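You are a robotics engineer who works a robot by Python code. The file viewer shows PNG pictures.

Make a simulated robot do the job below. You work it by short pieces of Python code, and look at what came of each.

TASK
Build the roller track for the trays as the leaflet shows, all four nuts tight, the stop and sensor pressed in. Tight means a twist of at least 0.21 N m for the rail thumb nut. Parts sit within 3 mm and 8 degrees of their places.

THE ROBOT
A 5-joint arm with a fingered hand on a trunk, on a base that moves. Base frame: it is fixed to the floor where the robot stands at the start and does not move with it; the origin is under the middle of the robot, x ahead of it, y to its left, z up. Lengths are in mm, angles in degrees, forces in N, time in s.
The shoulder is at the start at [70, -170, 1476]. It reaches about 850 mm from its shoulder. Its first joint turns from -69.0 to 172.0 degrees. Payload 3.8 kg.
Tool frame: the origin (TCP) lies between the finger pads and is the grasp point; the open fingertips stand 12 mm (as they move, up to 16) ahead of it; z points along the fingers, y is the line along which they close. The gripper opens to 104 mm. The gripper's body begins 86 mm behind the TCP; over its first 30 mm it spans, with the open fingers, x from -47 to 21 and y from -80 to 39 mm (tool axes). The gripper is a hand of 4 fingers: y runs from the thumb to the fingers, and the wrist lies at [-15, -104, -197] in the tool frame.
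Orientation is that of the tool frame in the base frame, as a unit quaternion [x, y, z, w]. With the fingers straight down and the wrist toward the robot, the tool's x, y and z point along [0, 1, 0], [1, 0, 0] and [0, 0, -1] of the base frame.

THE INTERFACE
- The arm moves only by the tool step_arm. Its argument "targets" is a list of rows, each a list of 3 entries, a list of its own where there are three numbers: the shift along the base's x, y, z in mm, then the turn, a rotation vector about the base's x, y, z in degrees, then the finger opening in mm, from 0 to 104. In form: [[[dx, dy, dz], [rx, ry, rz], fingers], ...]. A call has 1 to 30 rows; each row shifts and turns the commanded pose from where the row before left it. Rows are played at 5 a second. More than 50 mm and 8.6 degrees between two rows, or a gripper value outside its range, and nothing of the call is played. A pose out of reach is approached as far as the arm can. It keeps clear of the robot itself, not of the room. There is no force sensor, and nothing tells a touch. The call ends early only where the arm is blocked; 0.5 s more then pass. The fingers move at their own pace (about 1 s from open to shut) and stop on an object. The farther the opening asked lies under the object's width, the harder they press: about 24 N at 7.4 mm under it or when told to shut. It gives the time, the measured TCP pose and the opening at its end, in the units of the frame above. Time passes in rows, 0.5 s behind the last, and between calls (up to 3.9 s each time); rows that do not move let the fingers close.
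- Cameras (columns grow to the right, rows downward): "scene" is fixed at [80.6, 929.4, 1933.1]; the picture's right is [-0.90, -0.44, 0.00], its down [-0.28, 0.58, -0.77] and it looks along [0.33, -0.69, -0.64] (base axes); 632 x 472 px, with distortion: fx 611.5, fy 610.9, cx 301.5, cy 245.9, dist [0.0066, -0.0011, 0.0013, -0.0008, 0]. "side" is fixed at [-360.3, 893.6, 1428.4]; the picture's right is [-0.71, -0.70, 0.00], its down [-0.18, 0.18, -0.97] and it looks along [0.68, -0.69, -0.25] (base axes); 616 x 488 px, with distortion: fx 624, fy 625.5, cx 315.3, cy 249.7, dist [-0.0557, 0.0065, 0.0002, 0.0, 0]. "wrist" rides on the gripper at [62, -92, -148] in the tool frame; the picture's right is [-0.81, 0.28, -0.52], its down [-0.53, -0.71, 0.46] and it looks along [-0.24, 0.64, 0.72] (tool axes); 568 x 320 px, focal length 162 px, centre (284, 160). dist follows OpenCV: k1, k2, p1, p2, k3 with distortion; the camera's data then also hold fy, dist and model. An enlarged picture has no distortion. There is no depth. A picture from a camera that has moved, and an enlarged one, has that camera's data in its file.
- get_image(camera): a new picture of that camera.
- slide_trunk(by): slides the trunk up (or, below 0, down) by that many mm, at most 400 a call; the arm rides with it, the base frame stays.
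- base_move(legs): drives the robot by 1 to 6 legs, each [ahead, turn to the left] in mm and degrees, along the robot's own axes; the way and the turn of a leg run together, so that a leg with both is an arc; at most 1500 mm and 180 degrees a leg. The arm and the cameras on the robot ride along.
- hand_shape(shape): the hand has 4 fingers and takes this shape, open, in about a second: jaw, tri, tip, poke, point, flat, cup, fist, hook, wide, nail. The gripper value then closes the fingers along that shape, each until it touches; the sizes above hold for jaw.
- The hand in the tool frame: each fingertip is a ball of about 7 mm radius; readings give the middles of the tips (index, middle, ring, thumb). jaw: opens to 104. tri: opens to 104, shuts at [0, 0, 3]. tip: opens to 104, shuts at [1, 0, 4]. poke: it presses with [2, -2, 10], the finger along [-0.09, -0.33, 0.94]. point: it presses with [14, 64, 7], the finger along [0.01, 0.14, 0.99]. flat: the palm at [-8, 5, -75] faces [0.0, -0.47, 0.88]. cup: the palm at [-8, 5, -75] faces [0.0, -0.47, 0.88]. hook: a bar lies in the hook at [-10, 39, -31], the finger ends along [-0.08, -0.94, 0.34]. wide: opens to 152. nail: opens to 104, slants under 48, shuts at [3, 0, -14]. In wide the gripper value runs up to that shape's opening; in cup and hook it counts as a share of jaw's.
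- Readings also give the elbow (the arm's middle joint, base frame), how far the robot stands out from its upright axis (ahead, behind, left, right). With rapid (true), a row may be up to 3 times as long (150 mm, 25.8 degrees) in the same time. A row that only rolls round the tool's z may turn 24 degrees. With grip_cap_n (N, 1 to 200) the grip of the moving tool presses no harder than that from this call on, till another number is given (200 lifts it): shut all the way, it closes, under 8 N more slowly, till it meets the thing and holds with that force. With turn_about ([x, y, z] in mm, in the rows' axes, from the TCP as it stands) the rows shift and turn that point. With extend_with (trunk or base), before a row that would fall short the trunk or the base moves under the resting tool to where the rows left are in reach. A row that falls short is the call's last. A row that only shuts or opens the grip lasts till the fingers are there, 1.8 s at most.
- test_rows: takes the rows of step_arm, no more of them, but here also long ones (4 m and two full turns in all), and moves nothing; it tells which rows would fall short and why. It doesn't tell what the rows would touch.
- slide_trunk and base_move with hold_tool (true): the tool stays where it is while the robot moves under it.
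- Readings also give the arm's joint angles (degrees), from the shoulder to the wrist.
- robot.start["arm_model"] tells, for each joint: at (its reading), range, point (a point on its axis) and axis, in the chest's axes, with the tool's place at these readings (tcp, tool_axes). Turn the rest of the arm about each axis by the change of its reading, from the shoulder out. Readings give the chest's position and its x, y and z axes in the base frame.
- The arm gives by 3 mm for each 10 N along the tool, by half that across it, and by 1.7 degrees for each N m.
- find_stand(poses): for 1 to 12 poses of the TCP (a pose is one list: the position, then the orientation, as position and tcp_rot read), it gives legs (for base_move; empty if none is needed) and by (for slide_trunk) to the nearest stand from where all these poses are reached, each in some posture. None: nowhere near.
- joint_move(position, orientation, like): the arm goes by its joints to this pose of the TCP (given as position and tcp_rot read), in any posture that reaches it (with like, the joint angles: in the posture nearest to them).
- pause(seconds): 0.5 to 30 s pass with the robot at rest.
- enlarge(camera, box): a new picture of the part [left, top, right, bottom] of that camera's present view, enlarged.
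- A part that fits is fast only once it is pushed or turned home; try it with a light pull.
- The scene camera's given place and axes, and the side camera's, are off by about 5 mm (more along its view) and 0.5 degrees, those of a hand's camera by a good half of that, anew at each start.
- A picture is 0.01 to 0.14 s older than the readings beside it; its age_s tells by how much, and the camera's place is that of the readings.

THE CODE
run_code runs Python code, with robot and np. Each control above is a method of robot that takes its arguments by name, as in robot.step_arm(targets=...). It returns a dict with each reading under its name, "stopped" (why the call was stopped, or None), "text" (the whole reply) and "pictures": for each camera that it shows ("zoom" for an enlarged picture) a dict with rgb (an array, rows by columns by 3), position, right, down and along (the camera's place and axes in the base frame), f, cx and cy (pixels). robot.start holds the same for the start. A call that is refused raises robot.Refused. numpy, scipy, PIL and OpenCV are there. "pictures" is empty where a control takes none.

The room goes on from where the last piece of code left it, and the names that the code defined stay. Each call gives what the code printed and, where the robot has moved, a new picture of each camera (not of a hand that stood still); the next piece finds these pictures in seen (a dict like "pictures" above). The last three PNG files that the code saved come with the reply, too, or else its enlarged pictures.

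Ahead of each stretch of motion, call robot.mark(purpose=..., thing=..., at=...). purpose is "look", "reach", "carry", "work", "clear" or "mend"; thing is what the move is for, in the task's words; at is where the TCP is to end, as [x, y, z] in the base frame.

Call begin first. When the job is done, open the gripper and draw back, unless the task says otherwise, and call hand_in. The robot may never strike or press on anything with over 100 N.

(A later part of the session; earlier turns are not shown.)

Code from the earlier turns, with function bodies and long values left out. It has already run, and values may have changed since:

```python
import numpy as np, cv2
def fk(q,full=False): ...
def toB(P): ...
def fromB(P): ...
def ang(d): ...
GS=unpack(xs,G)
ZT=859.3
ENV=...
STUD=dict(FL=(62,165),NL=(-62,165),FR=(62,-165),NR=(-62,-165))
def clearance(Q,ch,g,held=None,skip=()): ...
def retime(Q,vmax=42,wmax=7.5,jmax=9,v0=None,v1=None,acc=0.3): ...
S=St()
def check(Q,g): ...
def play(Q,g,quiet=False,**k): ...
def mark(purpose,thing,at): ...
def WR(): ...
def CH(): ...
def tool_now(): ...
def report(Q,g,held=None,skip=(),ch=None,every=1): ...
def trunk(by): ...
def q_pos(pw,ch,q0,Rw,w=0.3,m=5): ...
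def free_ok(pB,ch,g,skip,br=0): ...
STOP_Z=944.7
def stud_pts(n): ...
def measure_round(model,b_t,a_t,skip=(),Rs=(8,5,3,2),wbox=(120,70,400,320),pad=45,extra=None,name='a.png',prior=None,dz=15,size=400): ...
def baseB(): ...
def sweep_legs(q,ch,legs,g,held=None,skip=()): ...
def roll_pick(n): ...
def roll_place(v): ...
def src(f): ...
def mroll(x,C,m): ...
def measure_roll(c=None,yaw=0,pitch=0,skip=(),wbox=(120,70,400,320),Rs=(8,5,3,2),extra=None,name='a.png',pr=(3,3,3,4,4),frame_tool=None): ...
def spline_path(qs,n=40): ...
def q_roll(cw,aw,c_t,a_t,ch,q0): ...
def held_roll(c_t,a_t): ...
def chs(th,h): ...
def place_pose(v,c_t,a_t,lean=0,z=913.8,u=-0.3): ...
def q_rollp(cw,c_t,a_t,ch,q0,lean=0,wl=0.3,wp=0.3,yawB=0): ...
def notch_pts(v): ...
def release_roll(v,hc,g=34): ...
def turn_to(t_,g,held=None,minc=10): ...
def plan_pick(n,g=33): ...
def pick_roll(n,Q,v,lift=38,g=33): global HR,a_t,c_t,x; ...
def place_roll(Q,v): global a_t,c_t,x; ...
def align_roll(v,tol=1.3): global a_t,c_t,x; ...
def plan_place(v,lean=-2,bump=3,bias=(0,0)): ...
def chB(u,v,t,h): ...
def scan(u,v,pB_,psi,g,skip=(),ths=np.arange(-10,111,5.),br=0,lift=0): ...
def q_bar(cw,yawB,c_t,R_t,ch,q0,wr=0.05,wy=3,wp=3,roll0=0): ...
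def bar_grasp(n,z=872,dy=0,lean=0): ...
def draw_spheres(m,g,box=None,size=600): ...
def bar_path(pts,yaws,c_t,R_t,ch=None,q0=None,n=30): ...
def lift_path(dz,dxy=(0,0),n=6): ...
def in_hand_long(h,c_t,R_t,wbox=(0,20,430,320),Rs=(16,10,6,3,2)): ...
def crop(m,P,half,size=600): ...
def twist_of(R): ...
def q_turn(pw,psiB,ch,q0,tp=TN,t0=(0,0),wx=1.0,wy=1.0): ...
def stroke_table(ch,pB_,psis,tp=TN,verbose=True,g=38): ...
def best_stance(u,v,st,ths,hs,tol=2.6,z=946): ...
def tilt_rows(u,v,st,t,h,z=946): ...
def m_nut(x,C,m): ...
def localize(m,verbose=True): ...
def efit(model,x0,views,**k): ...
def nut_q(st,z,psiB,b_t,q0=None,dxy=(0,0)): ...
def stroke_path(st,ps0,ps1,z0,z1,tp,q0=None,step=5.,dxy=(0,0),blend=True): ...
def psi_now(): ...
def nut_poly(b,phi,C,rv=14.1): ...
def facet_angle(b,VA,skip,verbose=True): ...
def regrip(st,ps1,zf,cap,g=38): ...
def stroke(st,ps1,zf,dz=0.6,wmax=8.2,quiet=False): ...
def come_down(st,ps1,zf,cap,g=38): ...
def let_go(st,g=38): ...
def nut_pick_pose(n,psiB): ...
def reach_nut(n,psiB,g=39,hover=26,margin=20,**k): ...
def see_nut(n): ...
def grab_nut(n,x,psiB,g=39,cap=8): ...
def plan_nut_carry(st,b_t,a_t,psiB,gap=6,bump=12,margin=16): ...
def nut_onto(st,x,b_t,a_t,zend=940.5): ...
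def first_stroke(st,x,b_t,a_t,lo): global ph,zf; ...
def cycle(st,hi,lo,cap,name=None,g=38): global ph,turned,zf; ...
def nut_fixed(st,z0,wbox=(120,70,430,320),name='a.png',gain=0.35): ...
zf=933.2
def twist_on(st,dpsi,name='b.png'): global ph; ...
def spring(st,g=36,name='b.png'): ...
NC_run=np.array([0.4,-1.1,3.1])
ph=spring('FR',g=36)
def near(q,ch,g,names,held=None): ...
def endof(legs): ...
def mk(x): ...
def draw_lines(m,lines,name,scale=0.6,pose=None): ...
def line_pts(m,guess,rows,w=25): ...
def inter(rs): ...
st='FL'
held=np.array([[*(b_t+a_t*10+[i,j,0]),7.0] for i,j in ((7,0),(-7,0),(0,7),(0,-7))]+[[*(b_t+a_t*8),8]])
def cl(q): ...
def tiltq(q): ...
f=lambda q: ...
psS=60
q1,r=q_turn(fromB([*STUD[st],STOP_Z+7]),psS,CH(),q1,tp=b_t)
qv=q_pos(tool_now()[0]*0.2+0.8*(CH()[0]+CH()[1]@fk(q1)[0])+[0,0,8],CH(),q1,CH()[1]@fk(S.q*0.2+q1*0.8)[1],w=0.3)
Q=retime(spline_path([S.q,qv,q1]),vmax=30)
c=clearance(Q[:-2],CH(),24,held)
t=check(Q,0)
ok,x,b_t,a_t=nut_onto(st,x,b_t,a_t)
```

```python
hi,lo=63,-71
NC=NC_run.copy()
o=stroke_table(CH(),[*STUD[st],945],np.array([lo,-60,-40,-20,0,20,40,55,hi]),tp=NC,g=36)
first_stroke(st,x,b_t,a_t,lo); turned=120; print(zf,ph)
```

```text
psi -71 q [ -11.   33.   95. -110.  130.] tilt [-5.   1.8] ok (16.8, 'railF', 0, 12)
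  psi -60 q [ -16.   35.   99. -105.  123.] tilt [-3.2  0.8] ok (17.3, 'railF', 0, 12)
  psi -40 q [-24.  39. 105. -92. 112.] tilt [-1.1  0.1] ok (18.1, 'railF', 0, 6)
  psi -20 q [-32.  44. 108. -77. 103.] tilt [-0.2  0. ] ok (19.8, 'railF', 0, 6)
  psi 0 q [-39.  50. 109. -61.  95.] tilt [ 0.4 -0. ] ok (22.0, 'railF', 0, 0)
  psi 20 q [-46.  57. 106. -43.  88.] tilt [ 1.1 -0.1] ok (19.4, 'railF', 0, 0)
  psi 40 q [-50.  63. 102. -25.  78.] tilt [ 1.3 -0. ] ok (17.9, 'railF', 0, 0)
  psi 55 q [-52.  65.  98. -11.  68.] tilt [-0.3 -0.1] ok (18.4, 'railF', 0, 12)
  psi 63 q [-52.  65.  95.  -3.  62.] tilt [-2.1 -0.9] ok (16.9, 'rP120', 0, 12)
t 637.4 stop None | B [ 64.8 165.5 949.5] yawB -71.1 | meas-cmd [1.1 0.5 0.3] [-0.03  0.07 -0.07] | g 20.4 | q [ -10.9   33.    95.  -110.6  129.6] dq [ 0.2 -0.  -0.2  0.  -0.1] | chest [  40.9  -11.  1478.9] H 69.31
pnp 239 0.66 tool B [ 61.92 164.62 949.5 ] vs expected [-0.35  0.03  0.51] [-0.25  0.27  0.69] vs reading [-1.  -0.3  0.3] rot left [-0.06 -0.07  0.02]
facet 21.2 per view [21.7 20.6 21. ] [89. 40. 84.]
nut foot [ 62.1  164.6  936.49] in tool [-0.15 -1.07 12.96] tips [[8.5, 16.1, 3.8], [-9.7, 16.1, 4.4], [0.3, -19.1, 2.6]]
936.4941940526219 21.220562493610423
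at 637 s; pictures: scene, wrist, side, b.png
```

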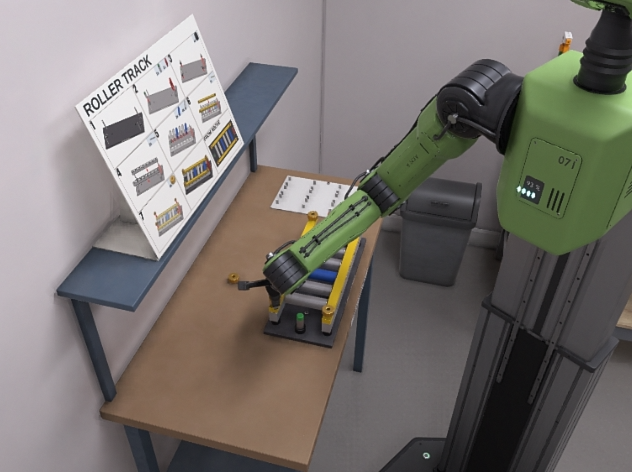

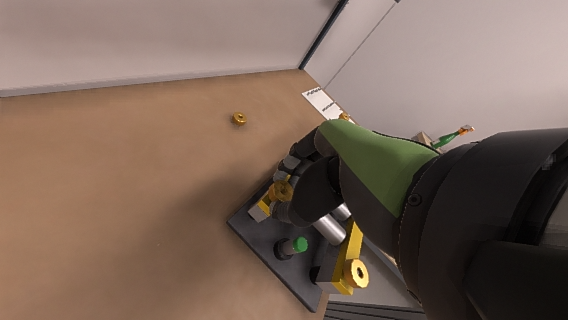

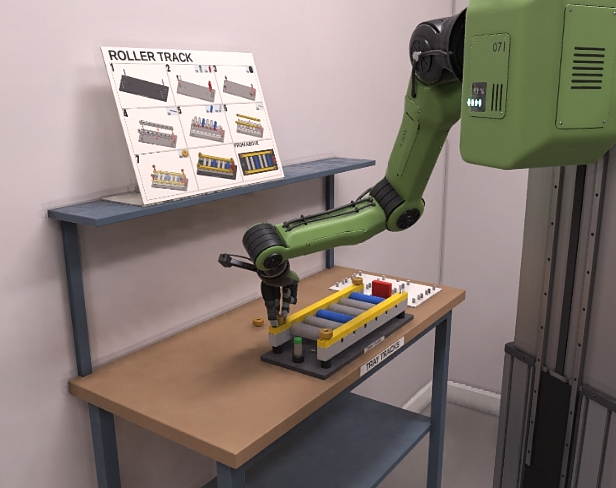

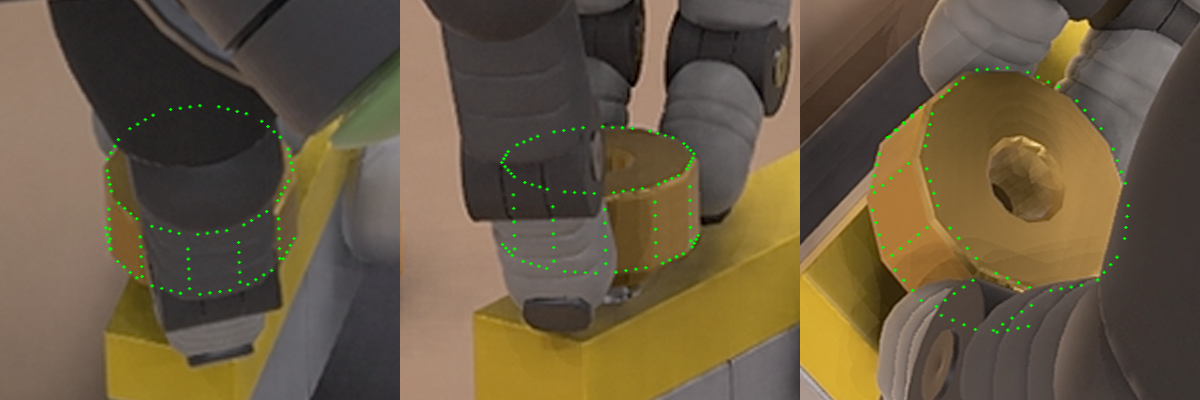

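```python
zf=936.65
for i in range(2):
    d,dz=cycle(st,hi,lo,10,name='b.png',g=37)
    if abs(d)>10: break
```

```text
pnp 248 0.67 tool B [ 61.44 163.37 950.14] vs expected [-0.35 -0.71  0.79] [-0.28 -0.05  0.  ] vs reading [ 0.8 -0.3 -0.9] rot left [ 0.03  0.03 -0.01]
facet 15.2 per view [15.8  5.3 15.4] [30.  6. 45.]
nut foot [ 62.2  164.06 935.61] in tool [ 0.51 -1.77 14.45] tips [[10.0, 13.8, 4.3], [-9.3, 15.7, 4.1], [-0.4, -20.2, 2.8]]
== t 648.8 z 935.61 (filtered 935.91) facet step 6.0 (if free: 126 of 134) total 246
pnp 245 0.66 tool B [ 60.8  164.14 949.69] vs expected [-0.99  0.06  1.07] [-0.17  0.03  0.07] vs reading [-0.1 -0.4 -0.3] rot left [-0.05 -0.06  0.02]
facet 28.8 per view [25.7  0.3 29.8] [45. 52. 58.]
nut foot [ 62.04 164.72 935.5 ] in tool [ 0.95 -1.42 14.15] tips [[9.1, 17.1, 3.9], [-9.4, 14.9, 3.1], [-1.7, -19.1, 3.5]]
== t 659.6 z 935.50 (filtered 935.47) facet step 16.4 (if free: 136 of 134) total 382
at 660 s; pictures: scene, wrist, side, b.png
```

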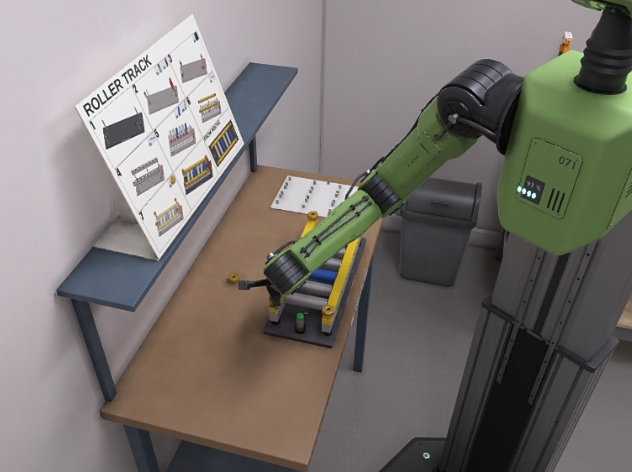

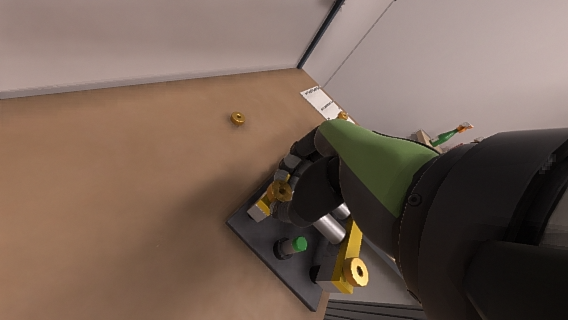

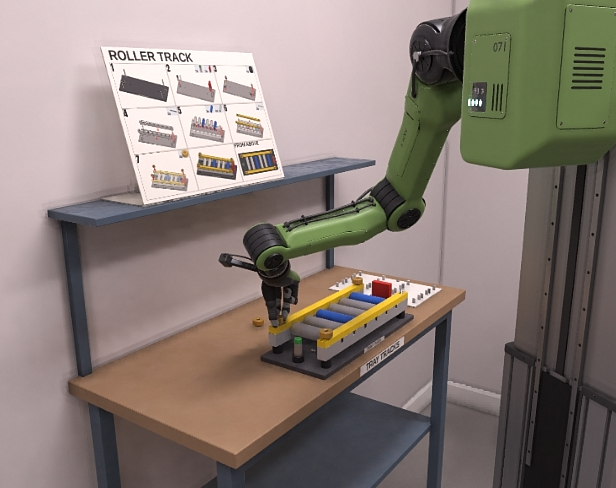

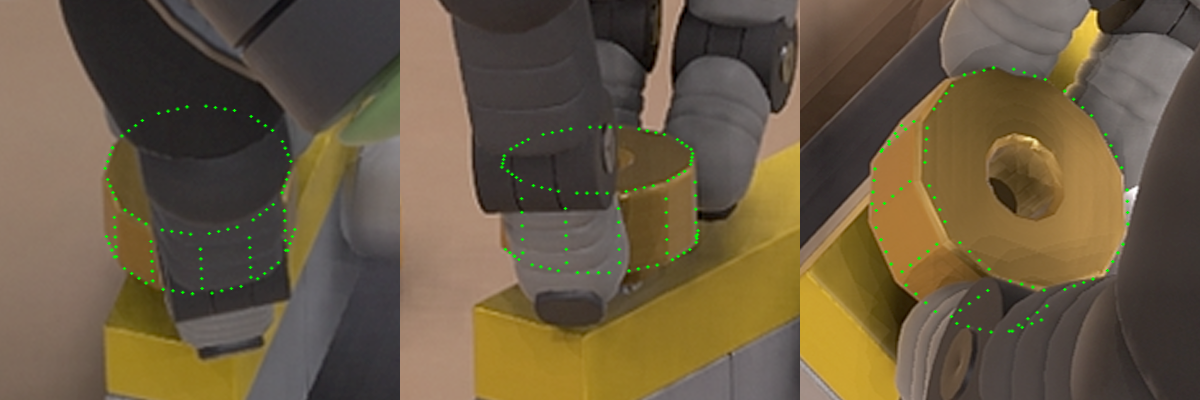

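```python
for i in range(4):
    d,dz=cycle(st,hi,lo,10,name='b.png',g=37)
    if abs(d)>10 or zf<933.85: break
```

```text
pnp 243 0.67 PnP doubtful 0.8 1.09 -> keeping the model pose
facet 21.0 per view [20.4 23.9 20.8] [79. 21. 48.]
nut foot [ 61.92 164.98 935.05] in tool [ 0.01 -1.96 13.01] tips [[10.2, 14.3, 5.1], [-8.8, 15.5, 3.3], [-1.1, -18.3, 3.0]]
== t 670.0 z 935.05 (filtered 935.04) facet step 7.8 (if free: 128 of 134) total 510
pnp 239 0.71 tool B [ 61.44 164.22 948.82] vs expected [-0.35  0.14  1.08] [-0.05 -0.03  0.06] vs reading [-1.5 -1.  -1.1] rot left [-0.11 -0.12  0.03]
facet 17.7 per view [19.4  9.9 16.5] [43.  5. 42.]
nut foot [ 62.39 163.8  934.08] in tool [ 0.32 -0.56 14.76] tips [[7.6, 16.8, 3.9], [-8.8, 15.4, 2.4], [0.1, -18.8, 2.6]]
== t 680.9 z 934.08 (filtered 934.35) facet step 3.3 (if free: 123 of 134) total 634
at 681 s; pictures: scene, wrist, side, b.png
```

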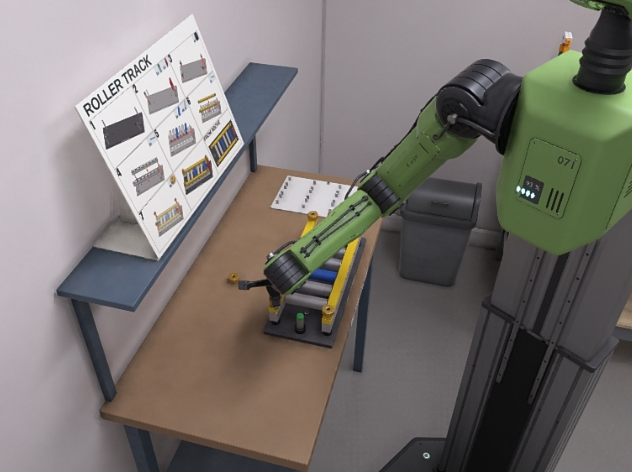

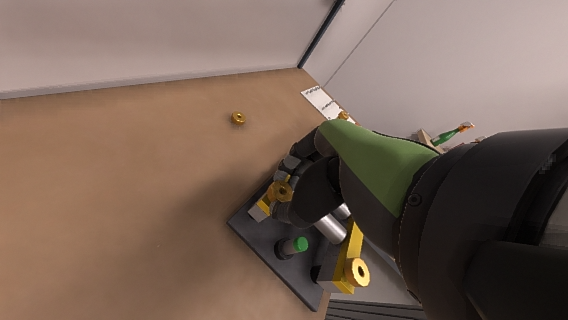

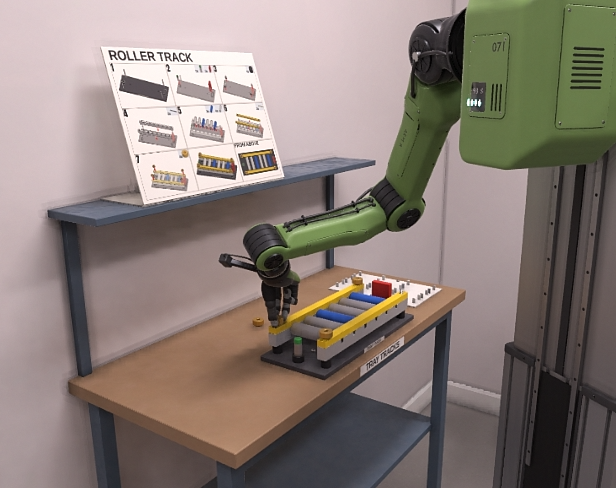

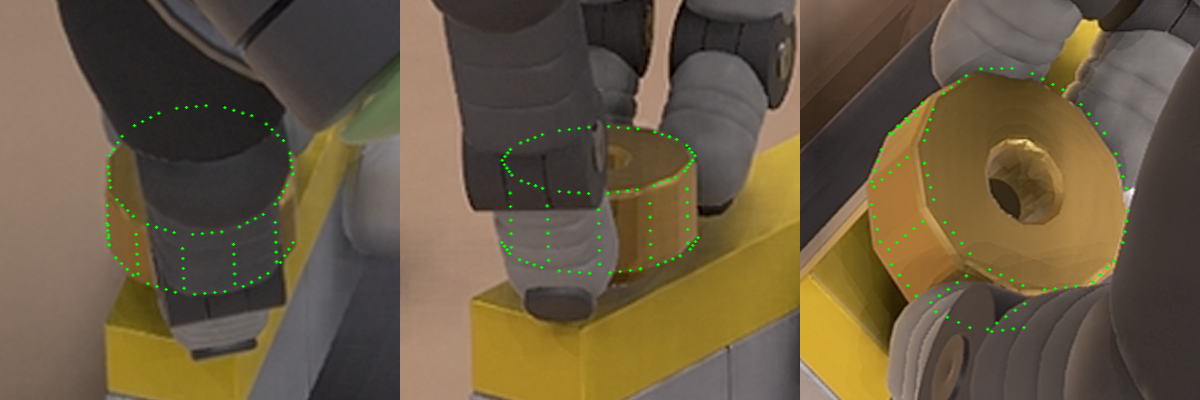

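```python
zf=934.8
for i in range(3):
    d,dz=cycle(st,hi,lo,10,name='b.png',g=37)
    zf=max(zf,0.5*zf+0.5*(937.0-turned/360*1.25),933.3)
    if S.tips[3][0]<-3.0: break
```

```text
pnp 245 0.7 tool B [ 61.57 163.55 948.44] vs expected [-0.23 -0.53  0.93] [-0.09 -0.19 -0.21] vs reading [ 0.1 -0.8 -1.7] rot left [-0.08 -0.09  0.03]
facet 25.0 per view [23.3 29.8 12.6] [15. 18. 20.]
nut foot [ 62.39 163.63 933.63] in tool [ 0.33 -1.11 14.78] tips [[10.0, 15.9, 4.7], [-9.0, 15.0, 3.8], [-0.5, -19.7, 3.0]]
== t 691.4 z 933.63 (filtered 933.97) facet step 22.7 (if free: 143 of 134) total 776
pnp 237 0.67 tool B [ 61.57 163.81 947.86] vs expected [-0.23 -0.26  1.02] [-0.09 -0.14 -0.11] vs reading [-1.2 -1.1  0.4] rot left [-0.05 -0.06  0.02]
facet 21.3 per view [20.7 22.5 21.6] [97. 33. 69.]
nut foot [ 62.   164.29 933.58] in tool [ 0.12 -1.55 14.21] tips [[9.0, 15.8, 3.2], [-9.0, 15.0, 3.8], [-0.5, -20.4, 2.7]]
== t 702.7 z 933.58 (filtered 933.65) facet step 3.7 (if free: 124 of 134) total 900
pnp 239 0.68 tool B [ 61.49 163.55 947.32] vs expected [-0.31 -0.52  0.86] [-0.17 -0.14  0.25] vs reading [ 0.4 -0.8 -0.8] rot left [-0.05 -0.05  0.01]
facet 17.4 per view [18.2 10.6 17.5] [55. 10. 51.]
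nut foot [ 62.23 163.91 932.87] in tool [ 0.38 -1.37 14.41] tips [[8.6, 14.6, 5.7], [-8.9, 14.9, 4.0], [-0.5, -20.4, 2.7]]
== t 713.3 z 932.87 (filtered 933.10) facet step 3.9 (if free: 124 of 134) total 1024
at 713 s; pictures: scene, wrist, side, b.png
```

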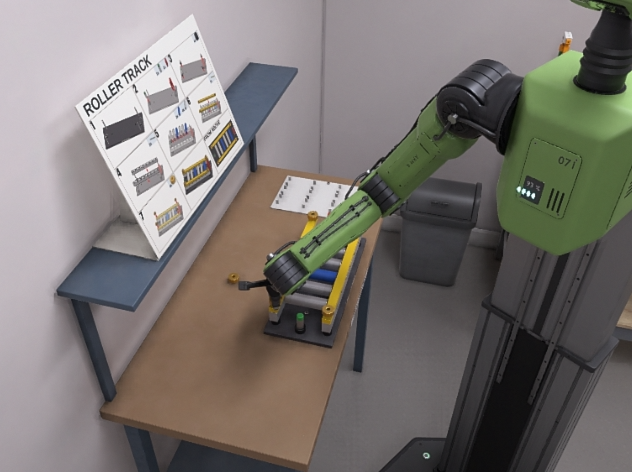

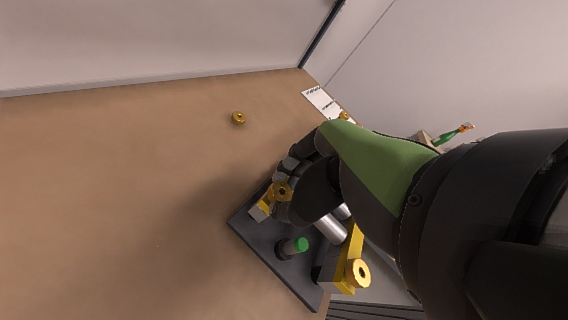

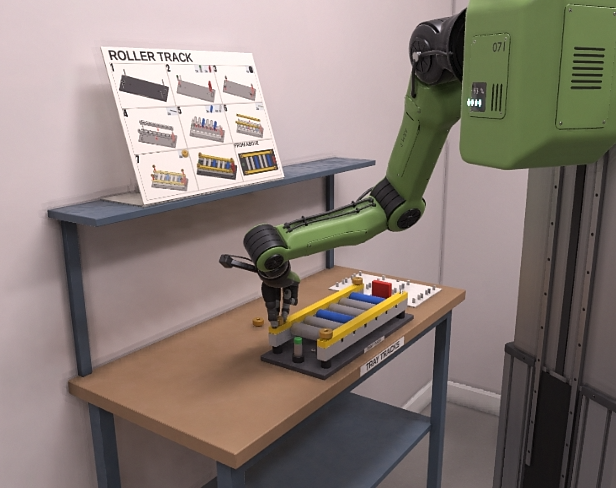

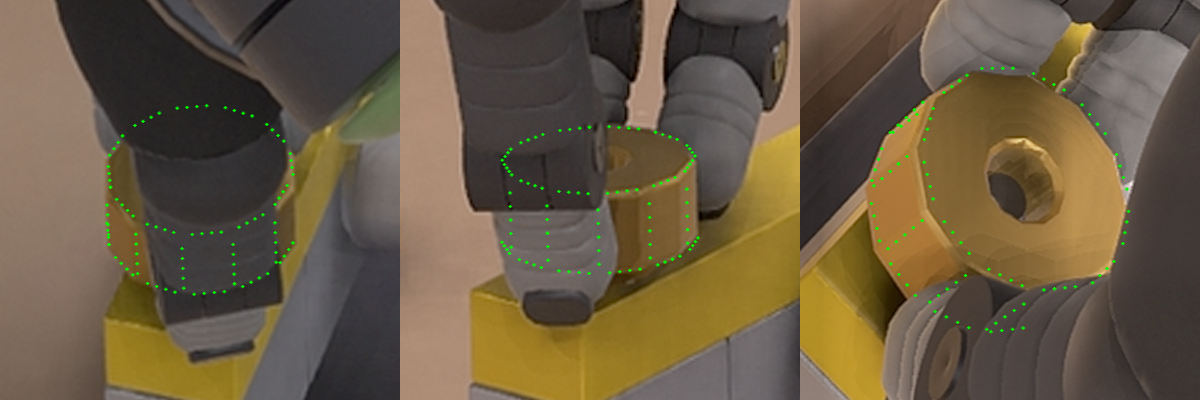

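```python
zf=933.45
d,dz=cycle(st,hi,-62,12,name='b.png',g=37)
print(twist_of(S.Rv)[0]-twist_of(tool_now()[1])[0])
```

```text
pnp 229 0.72 tool B [ 63.13 164.35 946.96] vs expected [1.11 0.36 0.82] [-0.32  0.12 -0.04] vs reading [0.6 0.5 0.5] rot left [-0.12 -0.16  0.03]
facet 25.3 per view [25.7 24.3 25.5] [57. 31. 60.]
nut foot [ 61.99 164.5  932.74] in tool [-1.08 -1.5  14.15] tips [[9.3, 15.2, 4.0], [-8.6, 15.5, 4.0], [-2.0, -19.0, 3.6]]
== t 724.7 z 932.74 (filtered 932.90) facet step 22.1 (if free: 112 of 125) total 1136
-0.0024784399756327957
at 725 s; pictures: scene, wrist, side, b.png
```

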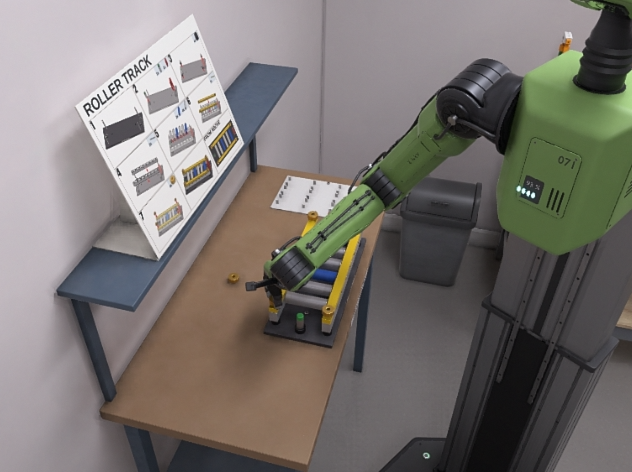

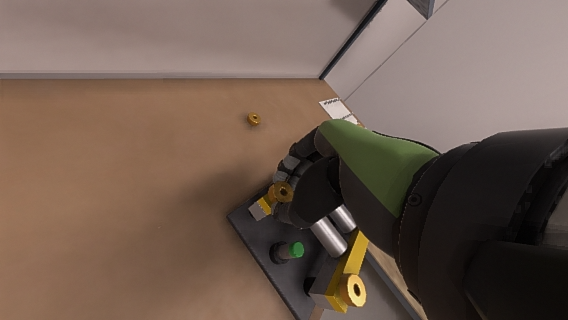

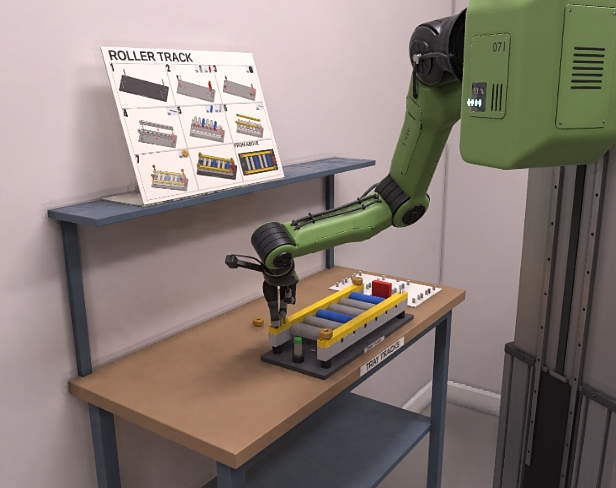

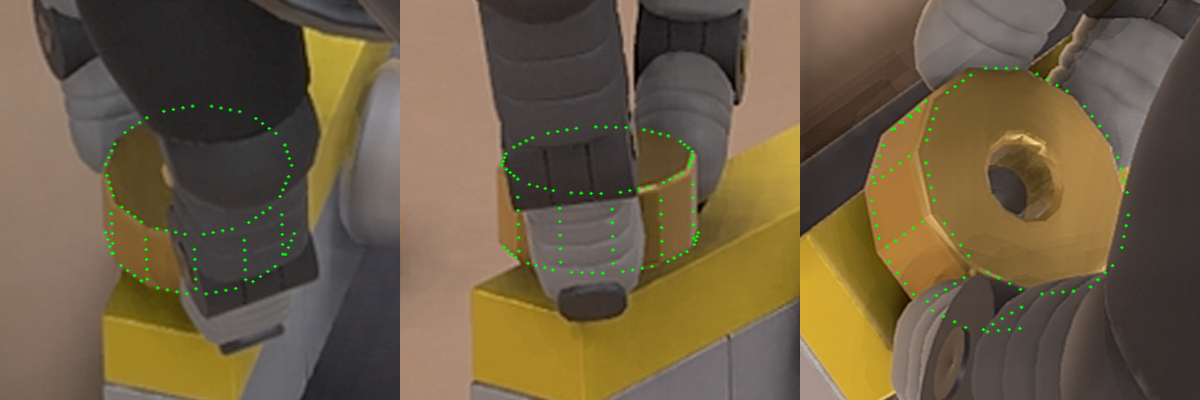

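```python
zf=933.2; NC=np.array([0.6,-0.6,3.1])
regrip(st,10,zf-0.3,16,g=37)
print(S.tips.tolist())
z1,ph=nut_fixed(st,zf,name='a.png',gain=0.0)
nt=S.Rv.T@(fromB([*STUD[st],943.2])-S.pv); print('nut axis in tool',nt.round(2))
if -0.8<nt[0]<1.9:
    stp=twist_on(st,45); print(S.tips.tolist())
```

```text
[[8.9, 17.8, 3.7], [-9.0, 14.8, 3.1], [-25.0, -7.1, -59.9], [0.1, -19.6, 3.8]]
pnp 219 0.72 tool B [ 62.62 164.07 947.13] vs expected [-0.12 -0.45  1.14] [-0.02 -0.13 -0.3 ] vs reading [-0.7 -0.4 -0.3] rot left [ 0.03 -0.07  0.  ]
facet 26.9 per view [27.  26.6 27. ] [39. 41. 66.]
nut foot [ 61.94 165.15 933.36] in tool [ 1.22 -0.3  13.78] tips [[8.9, 17.8, 3.7], [-9.0, 14.8, 3.1], [0.1, -19.6, 3.8]]
nut axis in tool [ 1.03 -0.4   3.93]
t 732.2 stop None | B [ 65.4 165.5 946.8] yawB -34.9 | meas-cmd [1.  1.4 0.2] [-0.   -0.03  0.07] | g 18.4 | q [-25.4  39.7 105.7 -88.2 109.4] dq [ 0.1  0.1  0.2 -0.1 -0. ] | chest [  41.1  -11.8 1479.9] H 69.32
pnp 227 0.73 tool B [ 62.75 165.13 946.78] vs expected [0.63 0.94 0.48] [-0.26 -0.07  0.94] vs reading [-0.9  0.2  0.3] rot left [-0.08 -0.25  0.01]
facet 6.0 per view [4.9 6.9 5.6] [29. 53. 52.]
nut foot [ 62.07 165.48 933.2 ] in tool [-0.05 -0.87 13.58] tips [[10.1, 14.7, 4.2], [-8.5, 15.5, 4.4], [-3.8, -17.9, 1.7]]
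== step 20.9 of 45 z 933.2 yaw lag 0.94
[[10.1, 14.7, 4.2], [-8.5, 15.5, 4.4], [-25.3, -4.9, -65.2], [-3.8, -17.9, 1.7]]
at 732 s; pictures: scene, wrist, side, a.png, b.png
```

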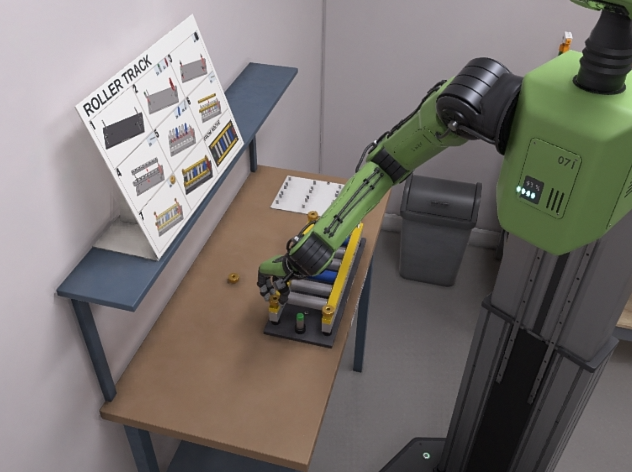

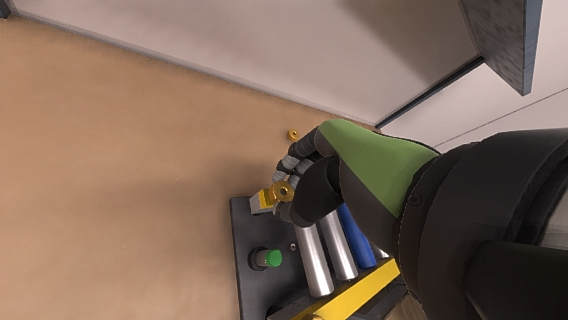

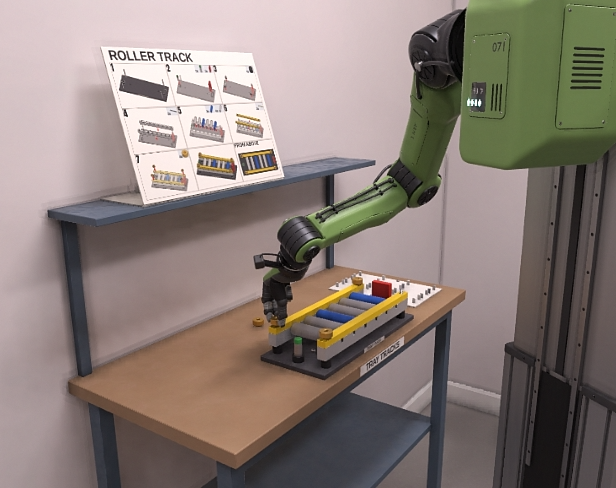

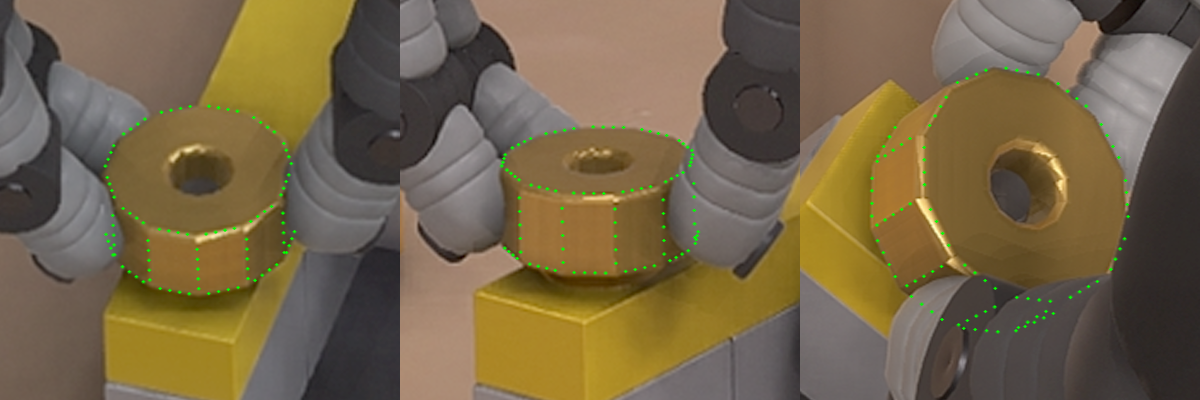

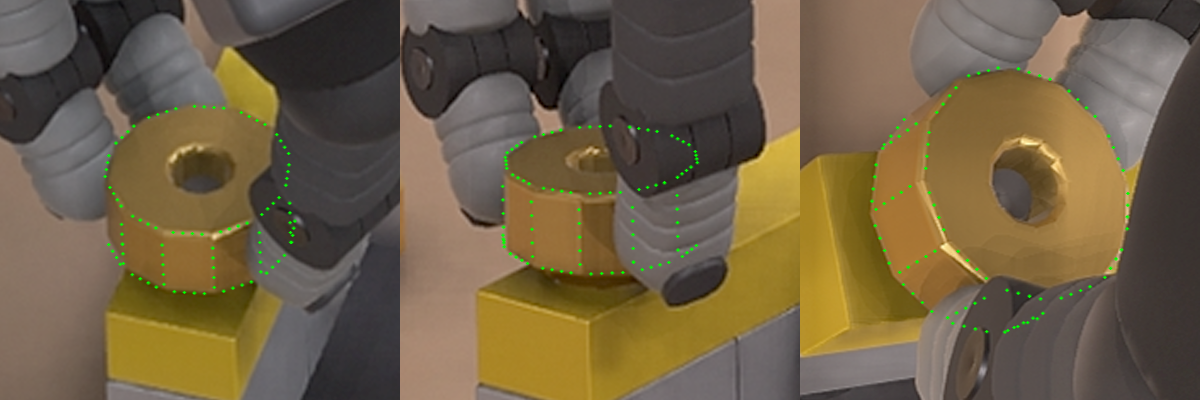

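```python
stp=twist_on(st,18); print(S.tips.tolist())
```

```text
t 733.8 stop None | B [ 68.9 169.1 947.6] yawB -52.7 | meas-cmd [3.8 3.1 2.3] [ 0.44 -0.35  0.25] | g 17.9 | q [-18.   36.1 101.2 -99.7 118.8] dq [ 0.3  0.3  0.1  0.2 -0.1] | chest [  42.2   -8.9 1479.4] H 69.32
pnp 211 0.73 tool B [ 66.79 167.64 947.  ] vs expected [5.   3.4  0.69] [ 0.06 -0.21  0.32] vs reading [-0.1 -0.8 -0.3] rot left [-0.03 -0.05  0.01]
facet 1.1 per view [29.4  0.8  3. ] [40. 40. 42.]
nut foot [ 62.   164.87 932.99] in tool [-5.64 -1.22 13.91] tips [[9.3, 11.9, 2.3], [-7.6, 18.5, 4.0], [5.5, -15.3, 2.0]]
== step 4.9 of 18 z 932.99 yaw lag 0.31
[[9.3, 11.9, 2.3], [-7.6, 18.5, 4.0], [-25.3, -4.9, -65.2], [5.5, -15.3, 2.0]]
at 734 s; pictures: scene, wrist, side, b.png
```

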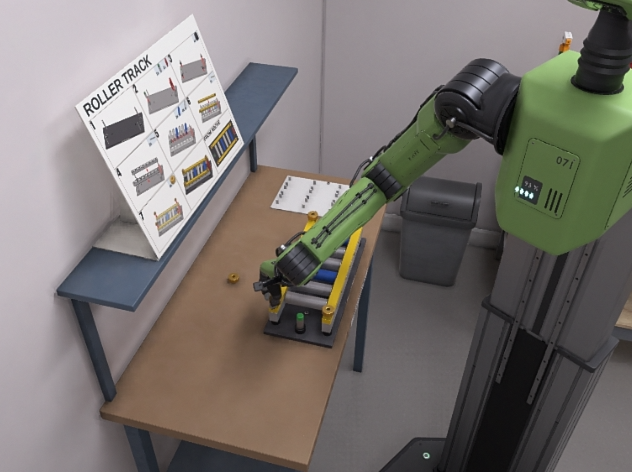

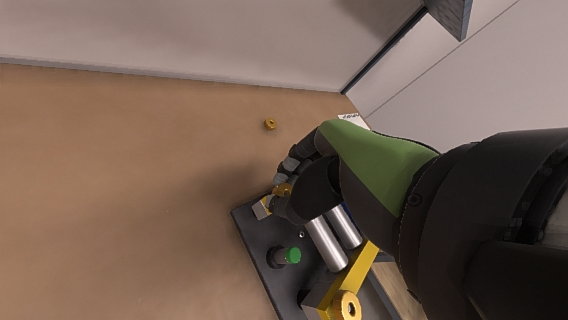

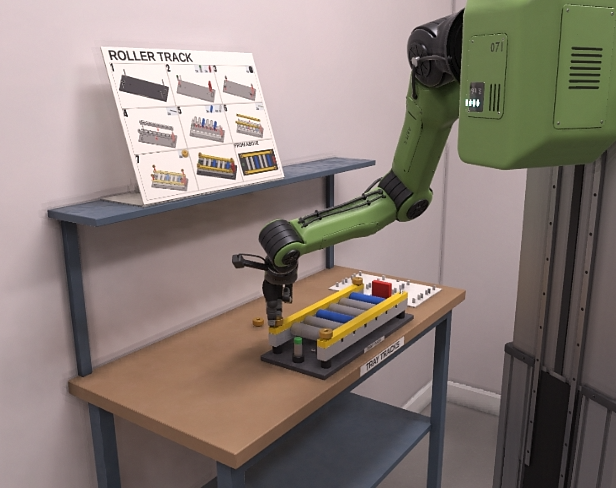

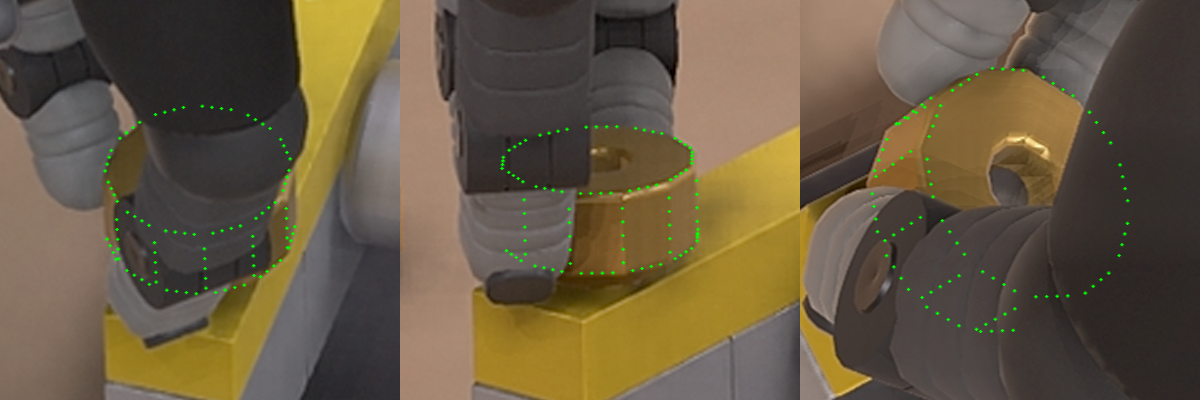

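```python
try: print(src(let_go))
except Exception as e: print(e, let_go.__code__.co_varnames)
print(toB(S.pv),toB(tool_now()[0]),S.q)
```

```text
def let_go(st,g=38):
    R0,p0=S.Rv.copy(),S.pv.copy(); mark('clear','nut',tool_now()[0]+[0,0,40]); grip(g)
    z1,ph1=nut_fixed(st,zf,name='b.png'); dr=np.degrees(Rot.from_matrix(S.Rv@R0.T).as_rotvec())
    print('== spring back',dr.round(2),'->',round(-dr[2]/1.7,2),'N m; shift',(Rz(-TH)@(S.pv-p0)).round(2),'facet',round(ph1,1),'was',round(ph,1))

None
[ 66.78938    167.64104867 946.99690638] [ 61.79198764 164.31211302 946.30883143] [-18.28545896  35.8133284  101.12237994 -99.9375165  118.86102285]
at 734 s; pictures: none, as the robot has not moved
```

```python
mark('clear','rail thumb nut',tool_now()[0]+[0,0,40])
ph=spring(st,g=39)
```

```text
t 735.6 stop None | B [ 64.  163.8 948.7] yawB -53.1 | meas-cmd [ 1.  -0.4  2. ] [-0.07 -0.07 -0.16] | g 39.9 | q [ -18.3   35.9  101.3 -100.3  119. ] dq [-0.   0.1  0.2 -0.4  0.1] | chest [  40.2  -12.1 1479.8] H 69.32
tips [[8.6, 27.0, 3.6], [-7.9, 27.4, 4.0], [-26.0, -6.8, -56.2], [0.1, -28.5, 2.9]]
pnp 228 0.73 tool B [ 61.74 163.57 947.54] vs expected [-0.06 -0.75  1.23] [-0.36 -0.12 -0.09] vs reading [-0.5  0.4 -0.9] rot left [-0.09 -0.14  0.02]
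facet 3.6 per view [3.3 5.  2.7] [33. 49. 70.]
nut foot [ 62.09 164.98 933.23] in tool [ 1.07 -1.48 14.27] tips [[8.6, 27.0, 3.6], [-7.9, 27.4, 4.0], [0.1, -28.5, 2.9]]
== spring back, tool axes: rot [-0.23 -0.39  0.38] shift [-6.48  0.2  -0.61] -> 0.23 N m; facet 3.6 was 1.1
at 736 s; pictures: scene, wrist, side, b.png
```

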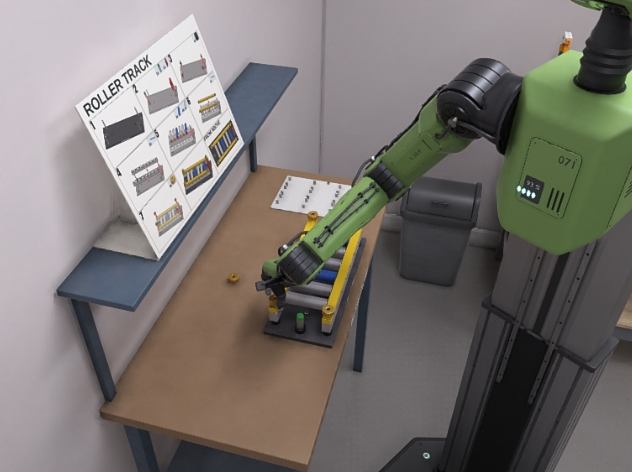

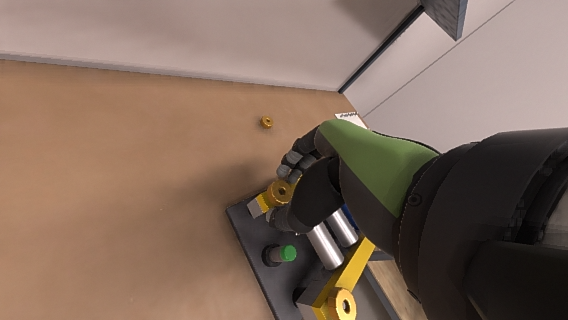

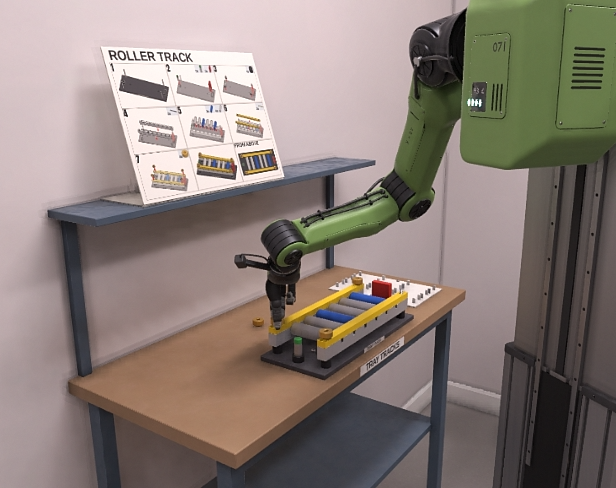

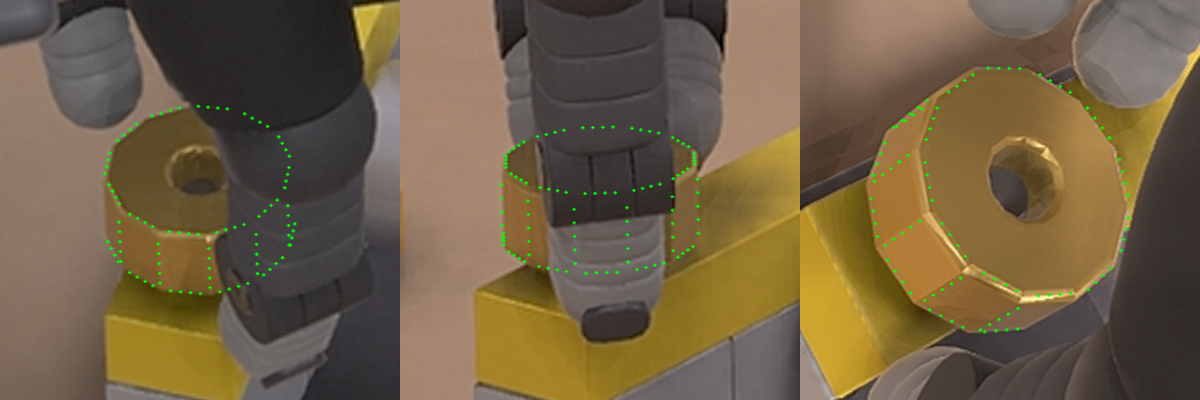

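```python
ENV['nutFL']=(np.array([62.,165,941.1]),np.array([0,0,8]),0,14)
b,th=baseB(); print(b,th); H0=CH()[0][2]
d=np.array(STUD['NR'])-b; print(np.linalg.norm(d),ang(d)+59.5)
for t in (18,20,22): tilt_rows(*b,STUD['NR'],t,H0)
stroke_table(chB(*b,19.5,H0),[*STUD['NR'],943.2],np.arange(-112,24,9.),tp=NC_run,g=36)
c3=np.array([*GS['N3'],ZT+13.5])
for t in (36,40,44,48):
    print(t,[(round(a),q.round().tolist(),round(m),c) for a,q,m,c in free_ok([211.8,48.7,ZT+13.5],chB(*b,t,H0),39,('N3','bench'))])
Ql=retime(lift_path(42,n=4)); report(Ql,39); print(check(Ql,39)); sweep_legs(Ql[-1],CH(),[[0,40-th]],39)
```

```text
[-469.32367459  174.6965983 ] 59.4035148840192
530.3832150200012 19.67283500276249
th18 h1479.471963925902 psi -108.. -2.0/+0.6 -0.6/+0.1 +0.3/-0.0 +0.8/-0.1 +1.0/-0.0 +0.9/+0.0 +0.6/+0.0 +0.2/+0.0 -0.1/-0.0 -0.6/+0.0 -1.1/-0.0 -1.9/-0.2 -3.4/-0.8 -5.6/-2.6 -7.8/-6.4 X
th20 h1479.471963925902 psi -106.. -3.7/+1.1 -2.3/+0.5 -1.2/+0.2 -0.5/+0.1 -0.1/+0.0 +0.1/-0.0 +0.2/-0.0 +0.3/-0.0 +0.5/-0.0 +0.7/-0.1 +0.7/-0.0 +0.3/+0.0 -0.8/-0.2 -2.9/-1.3 -5.4/-4.5 -6.9/-10.0
th22 h1479.471963925902 psi -104.. -5.3/+1.7 -3.8/+0.9 -2.6/+0.5 -1.7/+0.2 -1.0/+0.1 -0.5/+0.1 +0.1/-0.0 +0.7/-0.1 +1.5/-0.3 +2.2/-0.4 +2.8/-0.4 +2.9/-0.1 +2.0/+0.3 -0.2/-0.1 -2.9/-2.6 -4.7/-7.6
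  psi -112.0 q [  -9.   32.   94. -111.  130.] tilt [-4.1  1.4] ok (14.5, 'rP-120', 0, 12)
  psi -103.0 q [ -13.   33.   97. -106.  124.] tilt [-2.5  0.7] ok (15.0, 'rP-120', 0, 12)
  psi -94.0 q [ -16.   35.  100. -101.  118.] tilt [-1.3  0.3] ok (15.9, 'railN', 0, 12)
  psi -85.0 q [-20.  36. 103. -96. 113.] tilt [-0.4  0.1] ok (16.3, 'railN', 0, 12)
  psi -76.0 q [-23.  38. 105. -90. 108.] tilt [ 0.1 -0. ] ok (15.2, 'stop', 0, 0)
  psi -67.0 q [-27.  40. 106. -83. 104.] tilt [ 0.4 -0. ] ok (10.3, 'stop', 0, 1)
  psi -58.0 q [-30.  42. 107. -77. 100.] tilt [ 0.5 -0. ] ok (5.5, 'stop', 0, 1)
  psi -49.0 q [-33.  45. 108. -69.  96.] tilt [ 0.5 -0. ] ok (2.3, 'stop', 0, 1)
  psi -40.0 q [-36.  48. 108. -62.  92.] tilt [ 0.5 -0. ] ok (0.7, 'stop', 0, 1)
  psi -31.0 q [-39.  50. 107. -54.  88.] tilt [ 0.4 -0. ] ok (-0.0, 'stop', 0, 1)
  psi -22.0 q [-42.  53. 106. -46.  85.] tilt [ 0.4 -0. ] ok (0.2, 'stop', 0, 1)
  psi -13.0 q [-45.  56. 105. -38.  81.] tilt [ 0.3 -0. ] ok (0.9, 'stop', 0, 7)
  psi -4.0 q [-47.  59. 103. -29.  77.] tilt [-0.1 -0. ] ok (0.3, 'stop', 0, 7)
  psi 5.0 q [-48.  60. 101. -21.  72.] tilt [-0.8 -0.1] ok (0.7, 'stop', 0, 7)
  psi 14.0 q [-49.  62.  98. -12.  65.] tilt [-2.2 -0.6] ok (3.5, 'stop', 0, 6)
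  psi 23.0 q [-49.  62.  95.  -4.  58.] tilt [-4.2 -2. ] ok (6.1, 'stop', 0, 6)
36 [(-17, [13.0, 29.0, 52.0, -41.0, 52.0], 32, 72.7)]
40 [(-23, [9.0, 31.0, 53.0, -45.0, 62.0], 33, 72.8)]
44 [(-26, [5.0, 35.0, 54.0, -47.0, 71.0], 34, 74.1)]
48 [(-38, [4.0, 37.0, 53.0, -54.0, 84.0], 33, 77.1)]
   [ 62. 164. 948.] yaw -53 tilt 2 q [ -18.   36.  101. -100.  119.] clear 4 nutFL 12
   [ 62. 164. 954.] yaw -53 tilt 3 q [ -18.   36.  102. -102.  119.] clear 4 nutFL 12
   [ 62. 164. 969.] yaw -53 tilt 4 q [ -19.   37.  105. -104.  119.] clear 11 nutFL 12
   [ 62. 164. 983.] yaw -53 tilt 5 q [ -19.   38.  108. -107.  119.] clear 23 nutFL 12
   [ 62. 164. 990.] yaw -53 tilt 5 q [ -19.   39.  109. -108.  119.] clear 29 nutFL 12
every row is in reach
sweep (27.5, 'nutFL', 0, 12, 0) ends [-469.  175. 1479.] 40.0 tcp [[52.0, 74.0], [28.0, -12.0]]
at 736 s; pictures: scene, wrist, side
```

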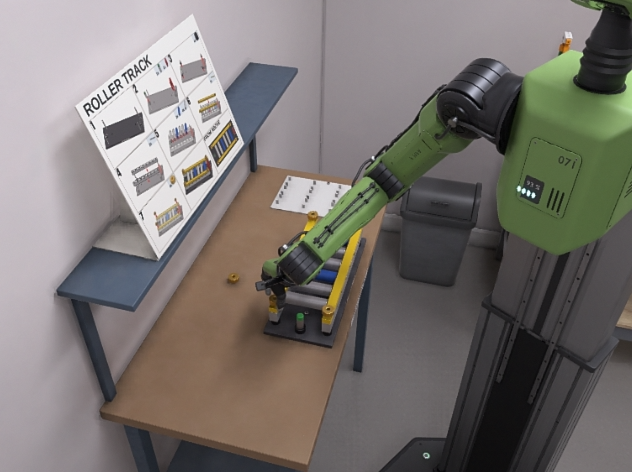

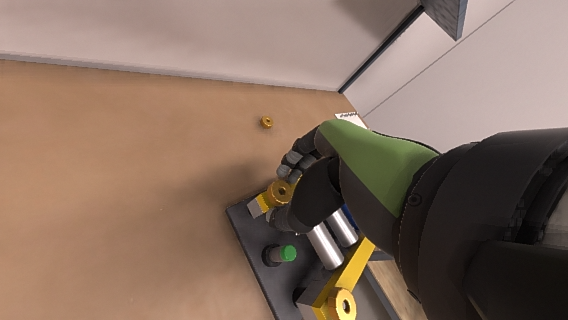

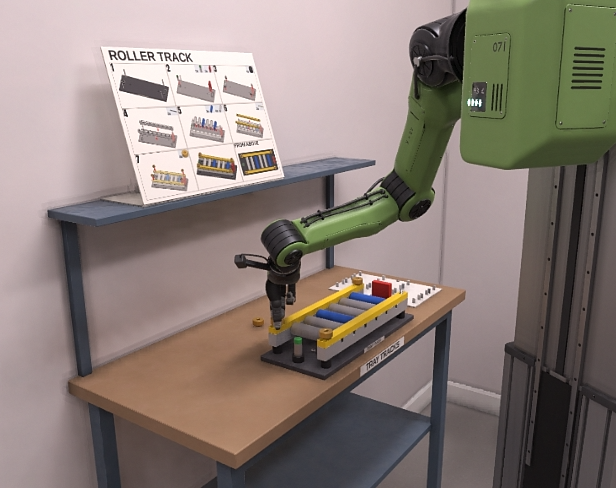

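```python
play(Ql,39)
mark('reach','rail thumb nut',c3)
turn_to(41,39,minc=20); print(baseB())
o=free_ok([211.8,48.7,ZT+13.5],CH(),39,('N3','bench')); print(o); psiB=round(o[0][0])
for ps in (psiB-3,psiB,psiB+3): print(ps,nut_pick_pose('N3',ps)[2].round(1))
Q=reach_nut('N3',psiB,wl=1.0)
```

```text
t 736.8 stop None | B [ 63.9 164.7 988.4] yawB -53.1 | meas-cmd [ 0.4  0.5 -1.4] [ 0.15  0.01 -0.33] | g 39.9 | q [ -19.1   38.8  108.7 -108.1  119.8] dq [-0.1 -0.1 -0.   0.1  0.4] | chest [  40.2  -12.2 1479.8] H 69.32
sweep (27.5, 'nutFL', 0, 12, 0) ends [-469.  175. 1479.] 41.0 tcp [[53.0, 79.0], [31.0, -3.0]]
t 738.5 stop None | B [ 32.7  -4.  989.3] yawB -71.6 | meas-cmd [ 0.3 -0.6 -0.5] [ 0.13 -0.23 -0.29] | g 39.8 | q [ -19.1   38.9  108.8 -108.1  119.8] dq [-0.1  0.   0.1  0.1  0.4] | chest [  40.   -12.4 1479.8] H 50.87
(array([-469.55288144,  174.40329877]), np.float64(40.954246925281716))
[(np.float64(-23.0), array([  8.41670712,  32.36207798,  53.43713133, -45.1088176 ,  63.81378731]), np.float64(33.43713133445769), 73.1)]
-26 [ 0.  -0.   0.   0.   1.3  0.6]
-23 [ 0.  -0.   0.   0.   0.5  0.2]
-20 [-0.   0.  -0.  -0.  -0.4 -0.2]
hover [  5.  34.  62. -51.  66.] [-0.   0.  -0.  -0.  -0.9 -0.4]
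   [ 31.  -4. 990.] yaw -71 tilt 5 q [ -19.   39.  109. -108.  119.] clear 48 barF 0
   [ 56.   4. 980.] yaw -66 tilt 4 q [ -16.   39.  104. -102.  114.] clear 35 barF 12
   [108.  19. 960.] yaw -53 tilt 2 q [-11.  39.  94. -89. 100.] clear 24 barF 12
   [163.  35. 939.] yaw -39 tilt 1 q [ -4.  37.  82. -73.  84.] clear 56 N3 0
   [205.  47. 917.] yaw -27 tilt 1 q [  3.  36.  68. -58.  71.] clear 31 N3 0
   [212.  49. 899.] yaw -23 tilt 1 q [  5.  34.  62. -51.  66.] clear 16 N3 12
(16.0, 'N3', 10, 12) every row is in reach
at 739 s; pictures: scene, wrist, side
```

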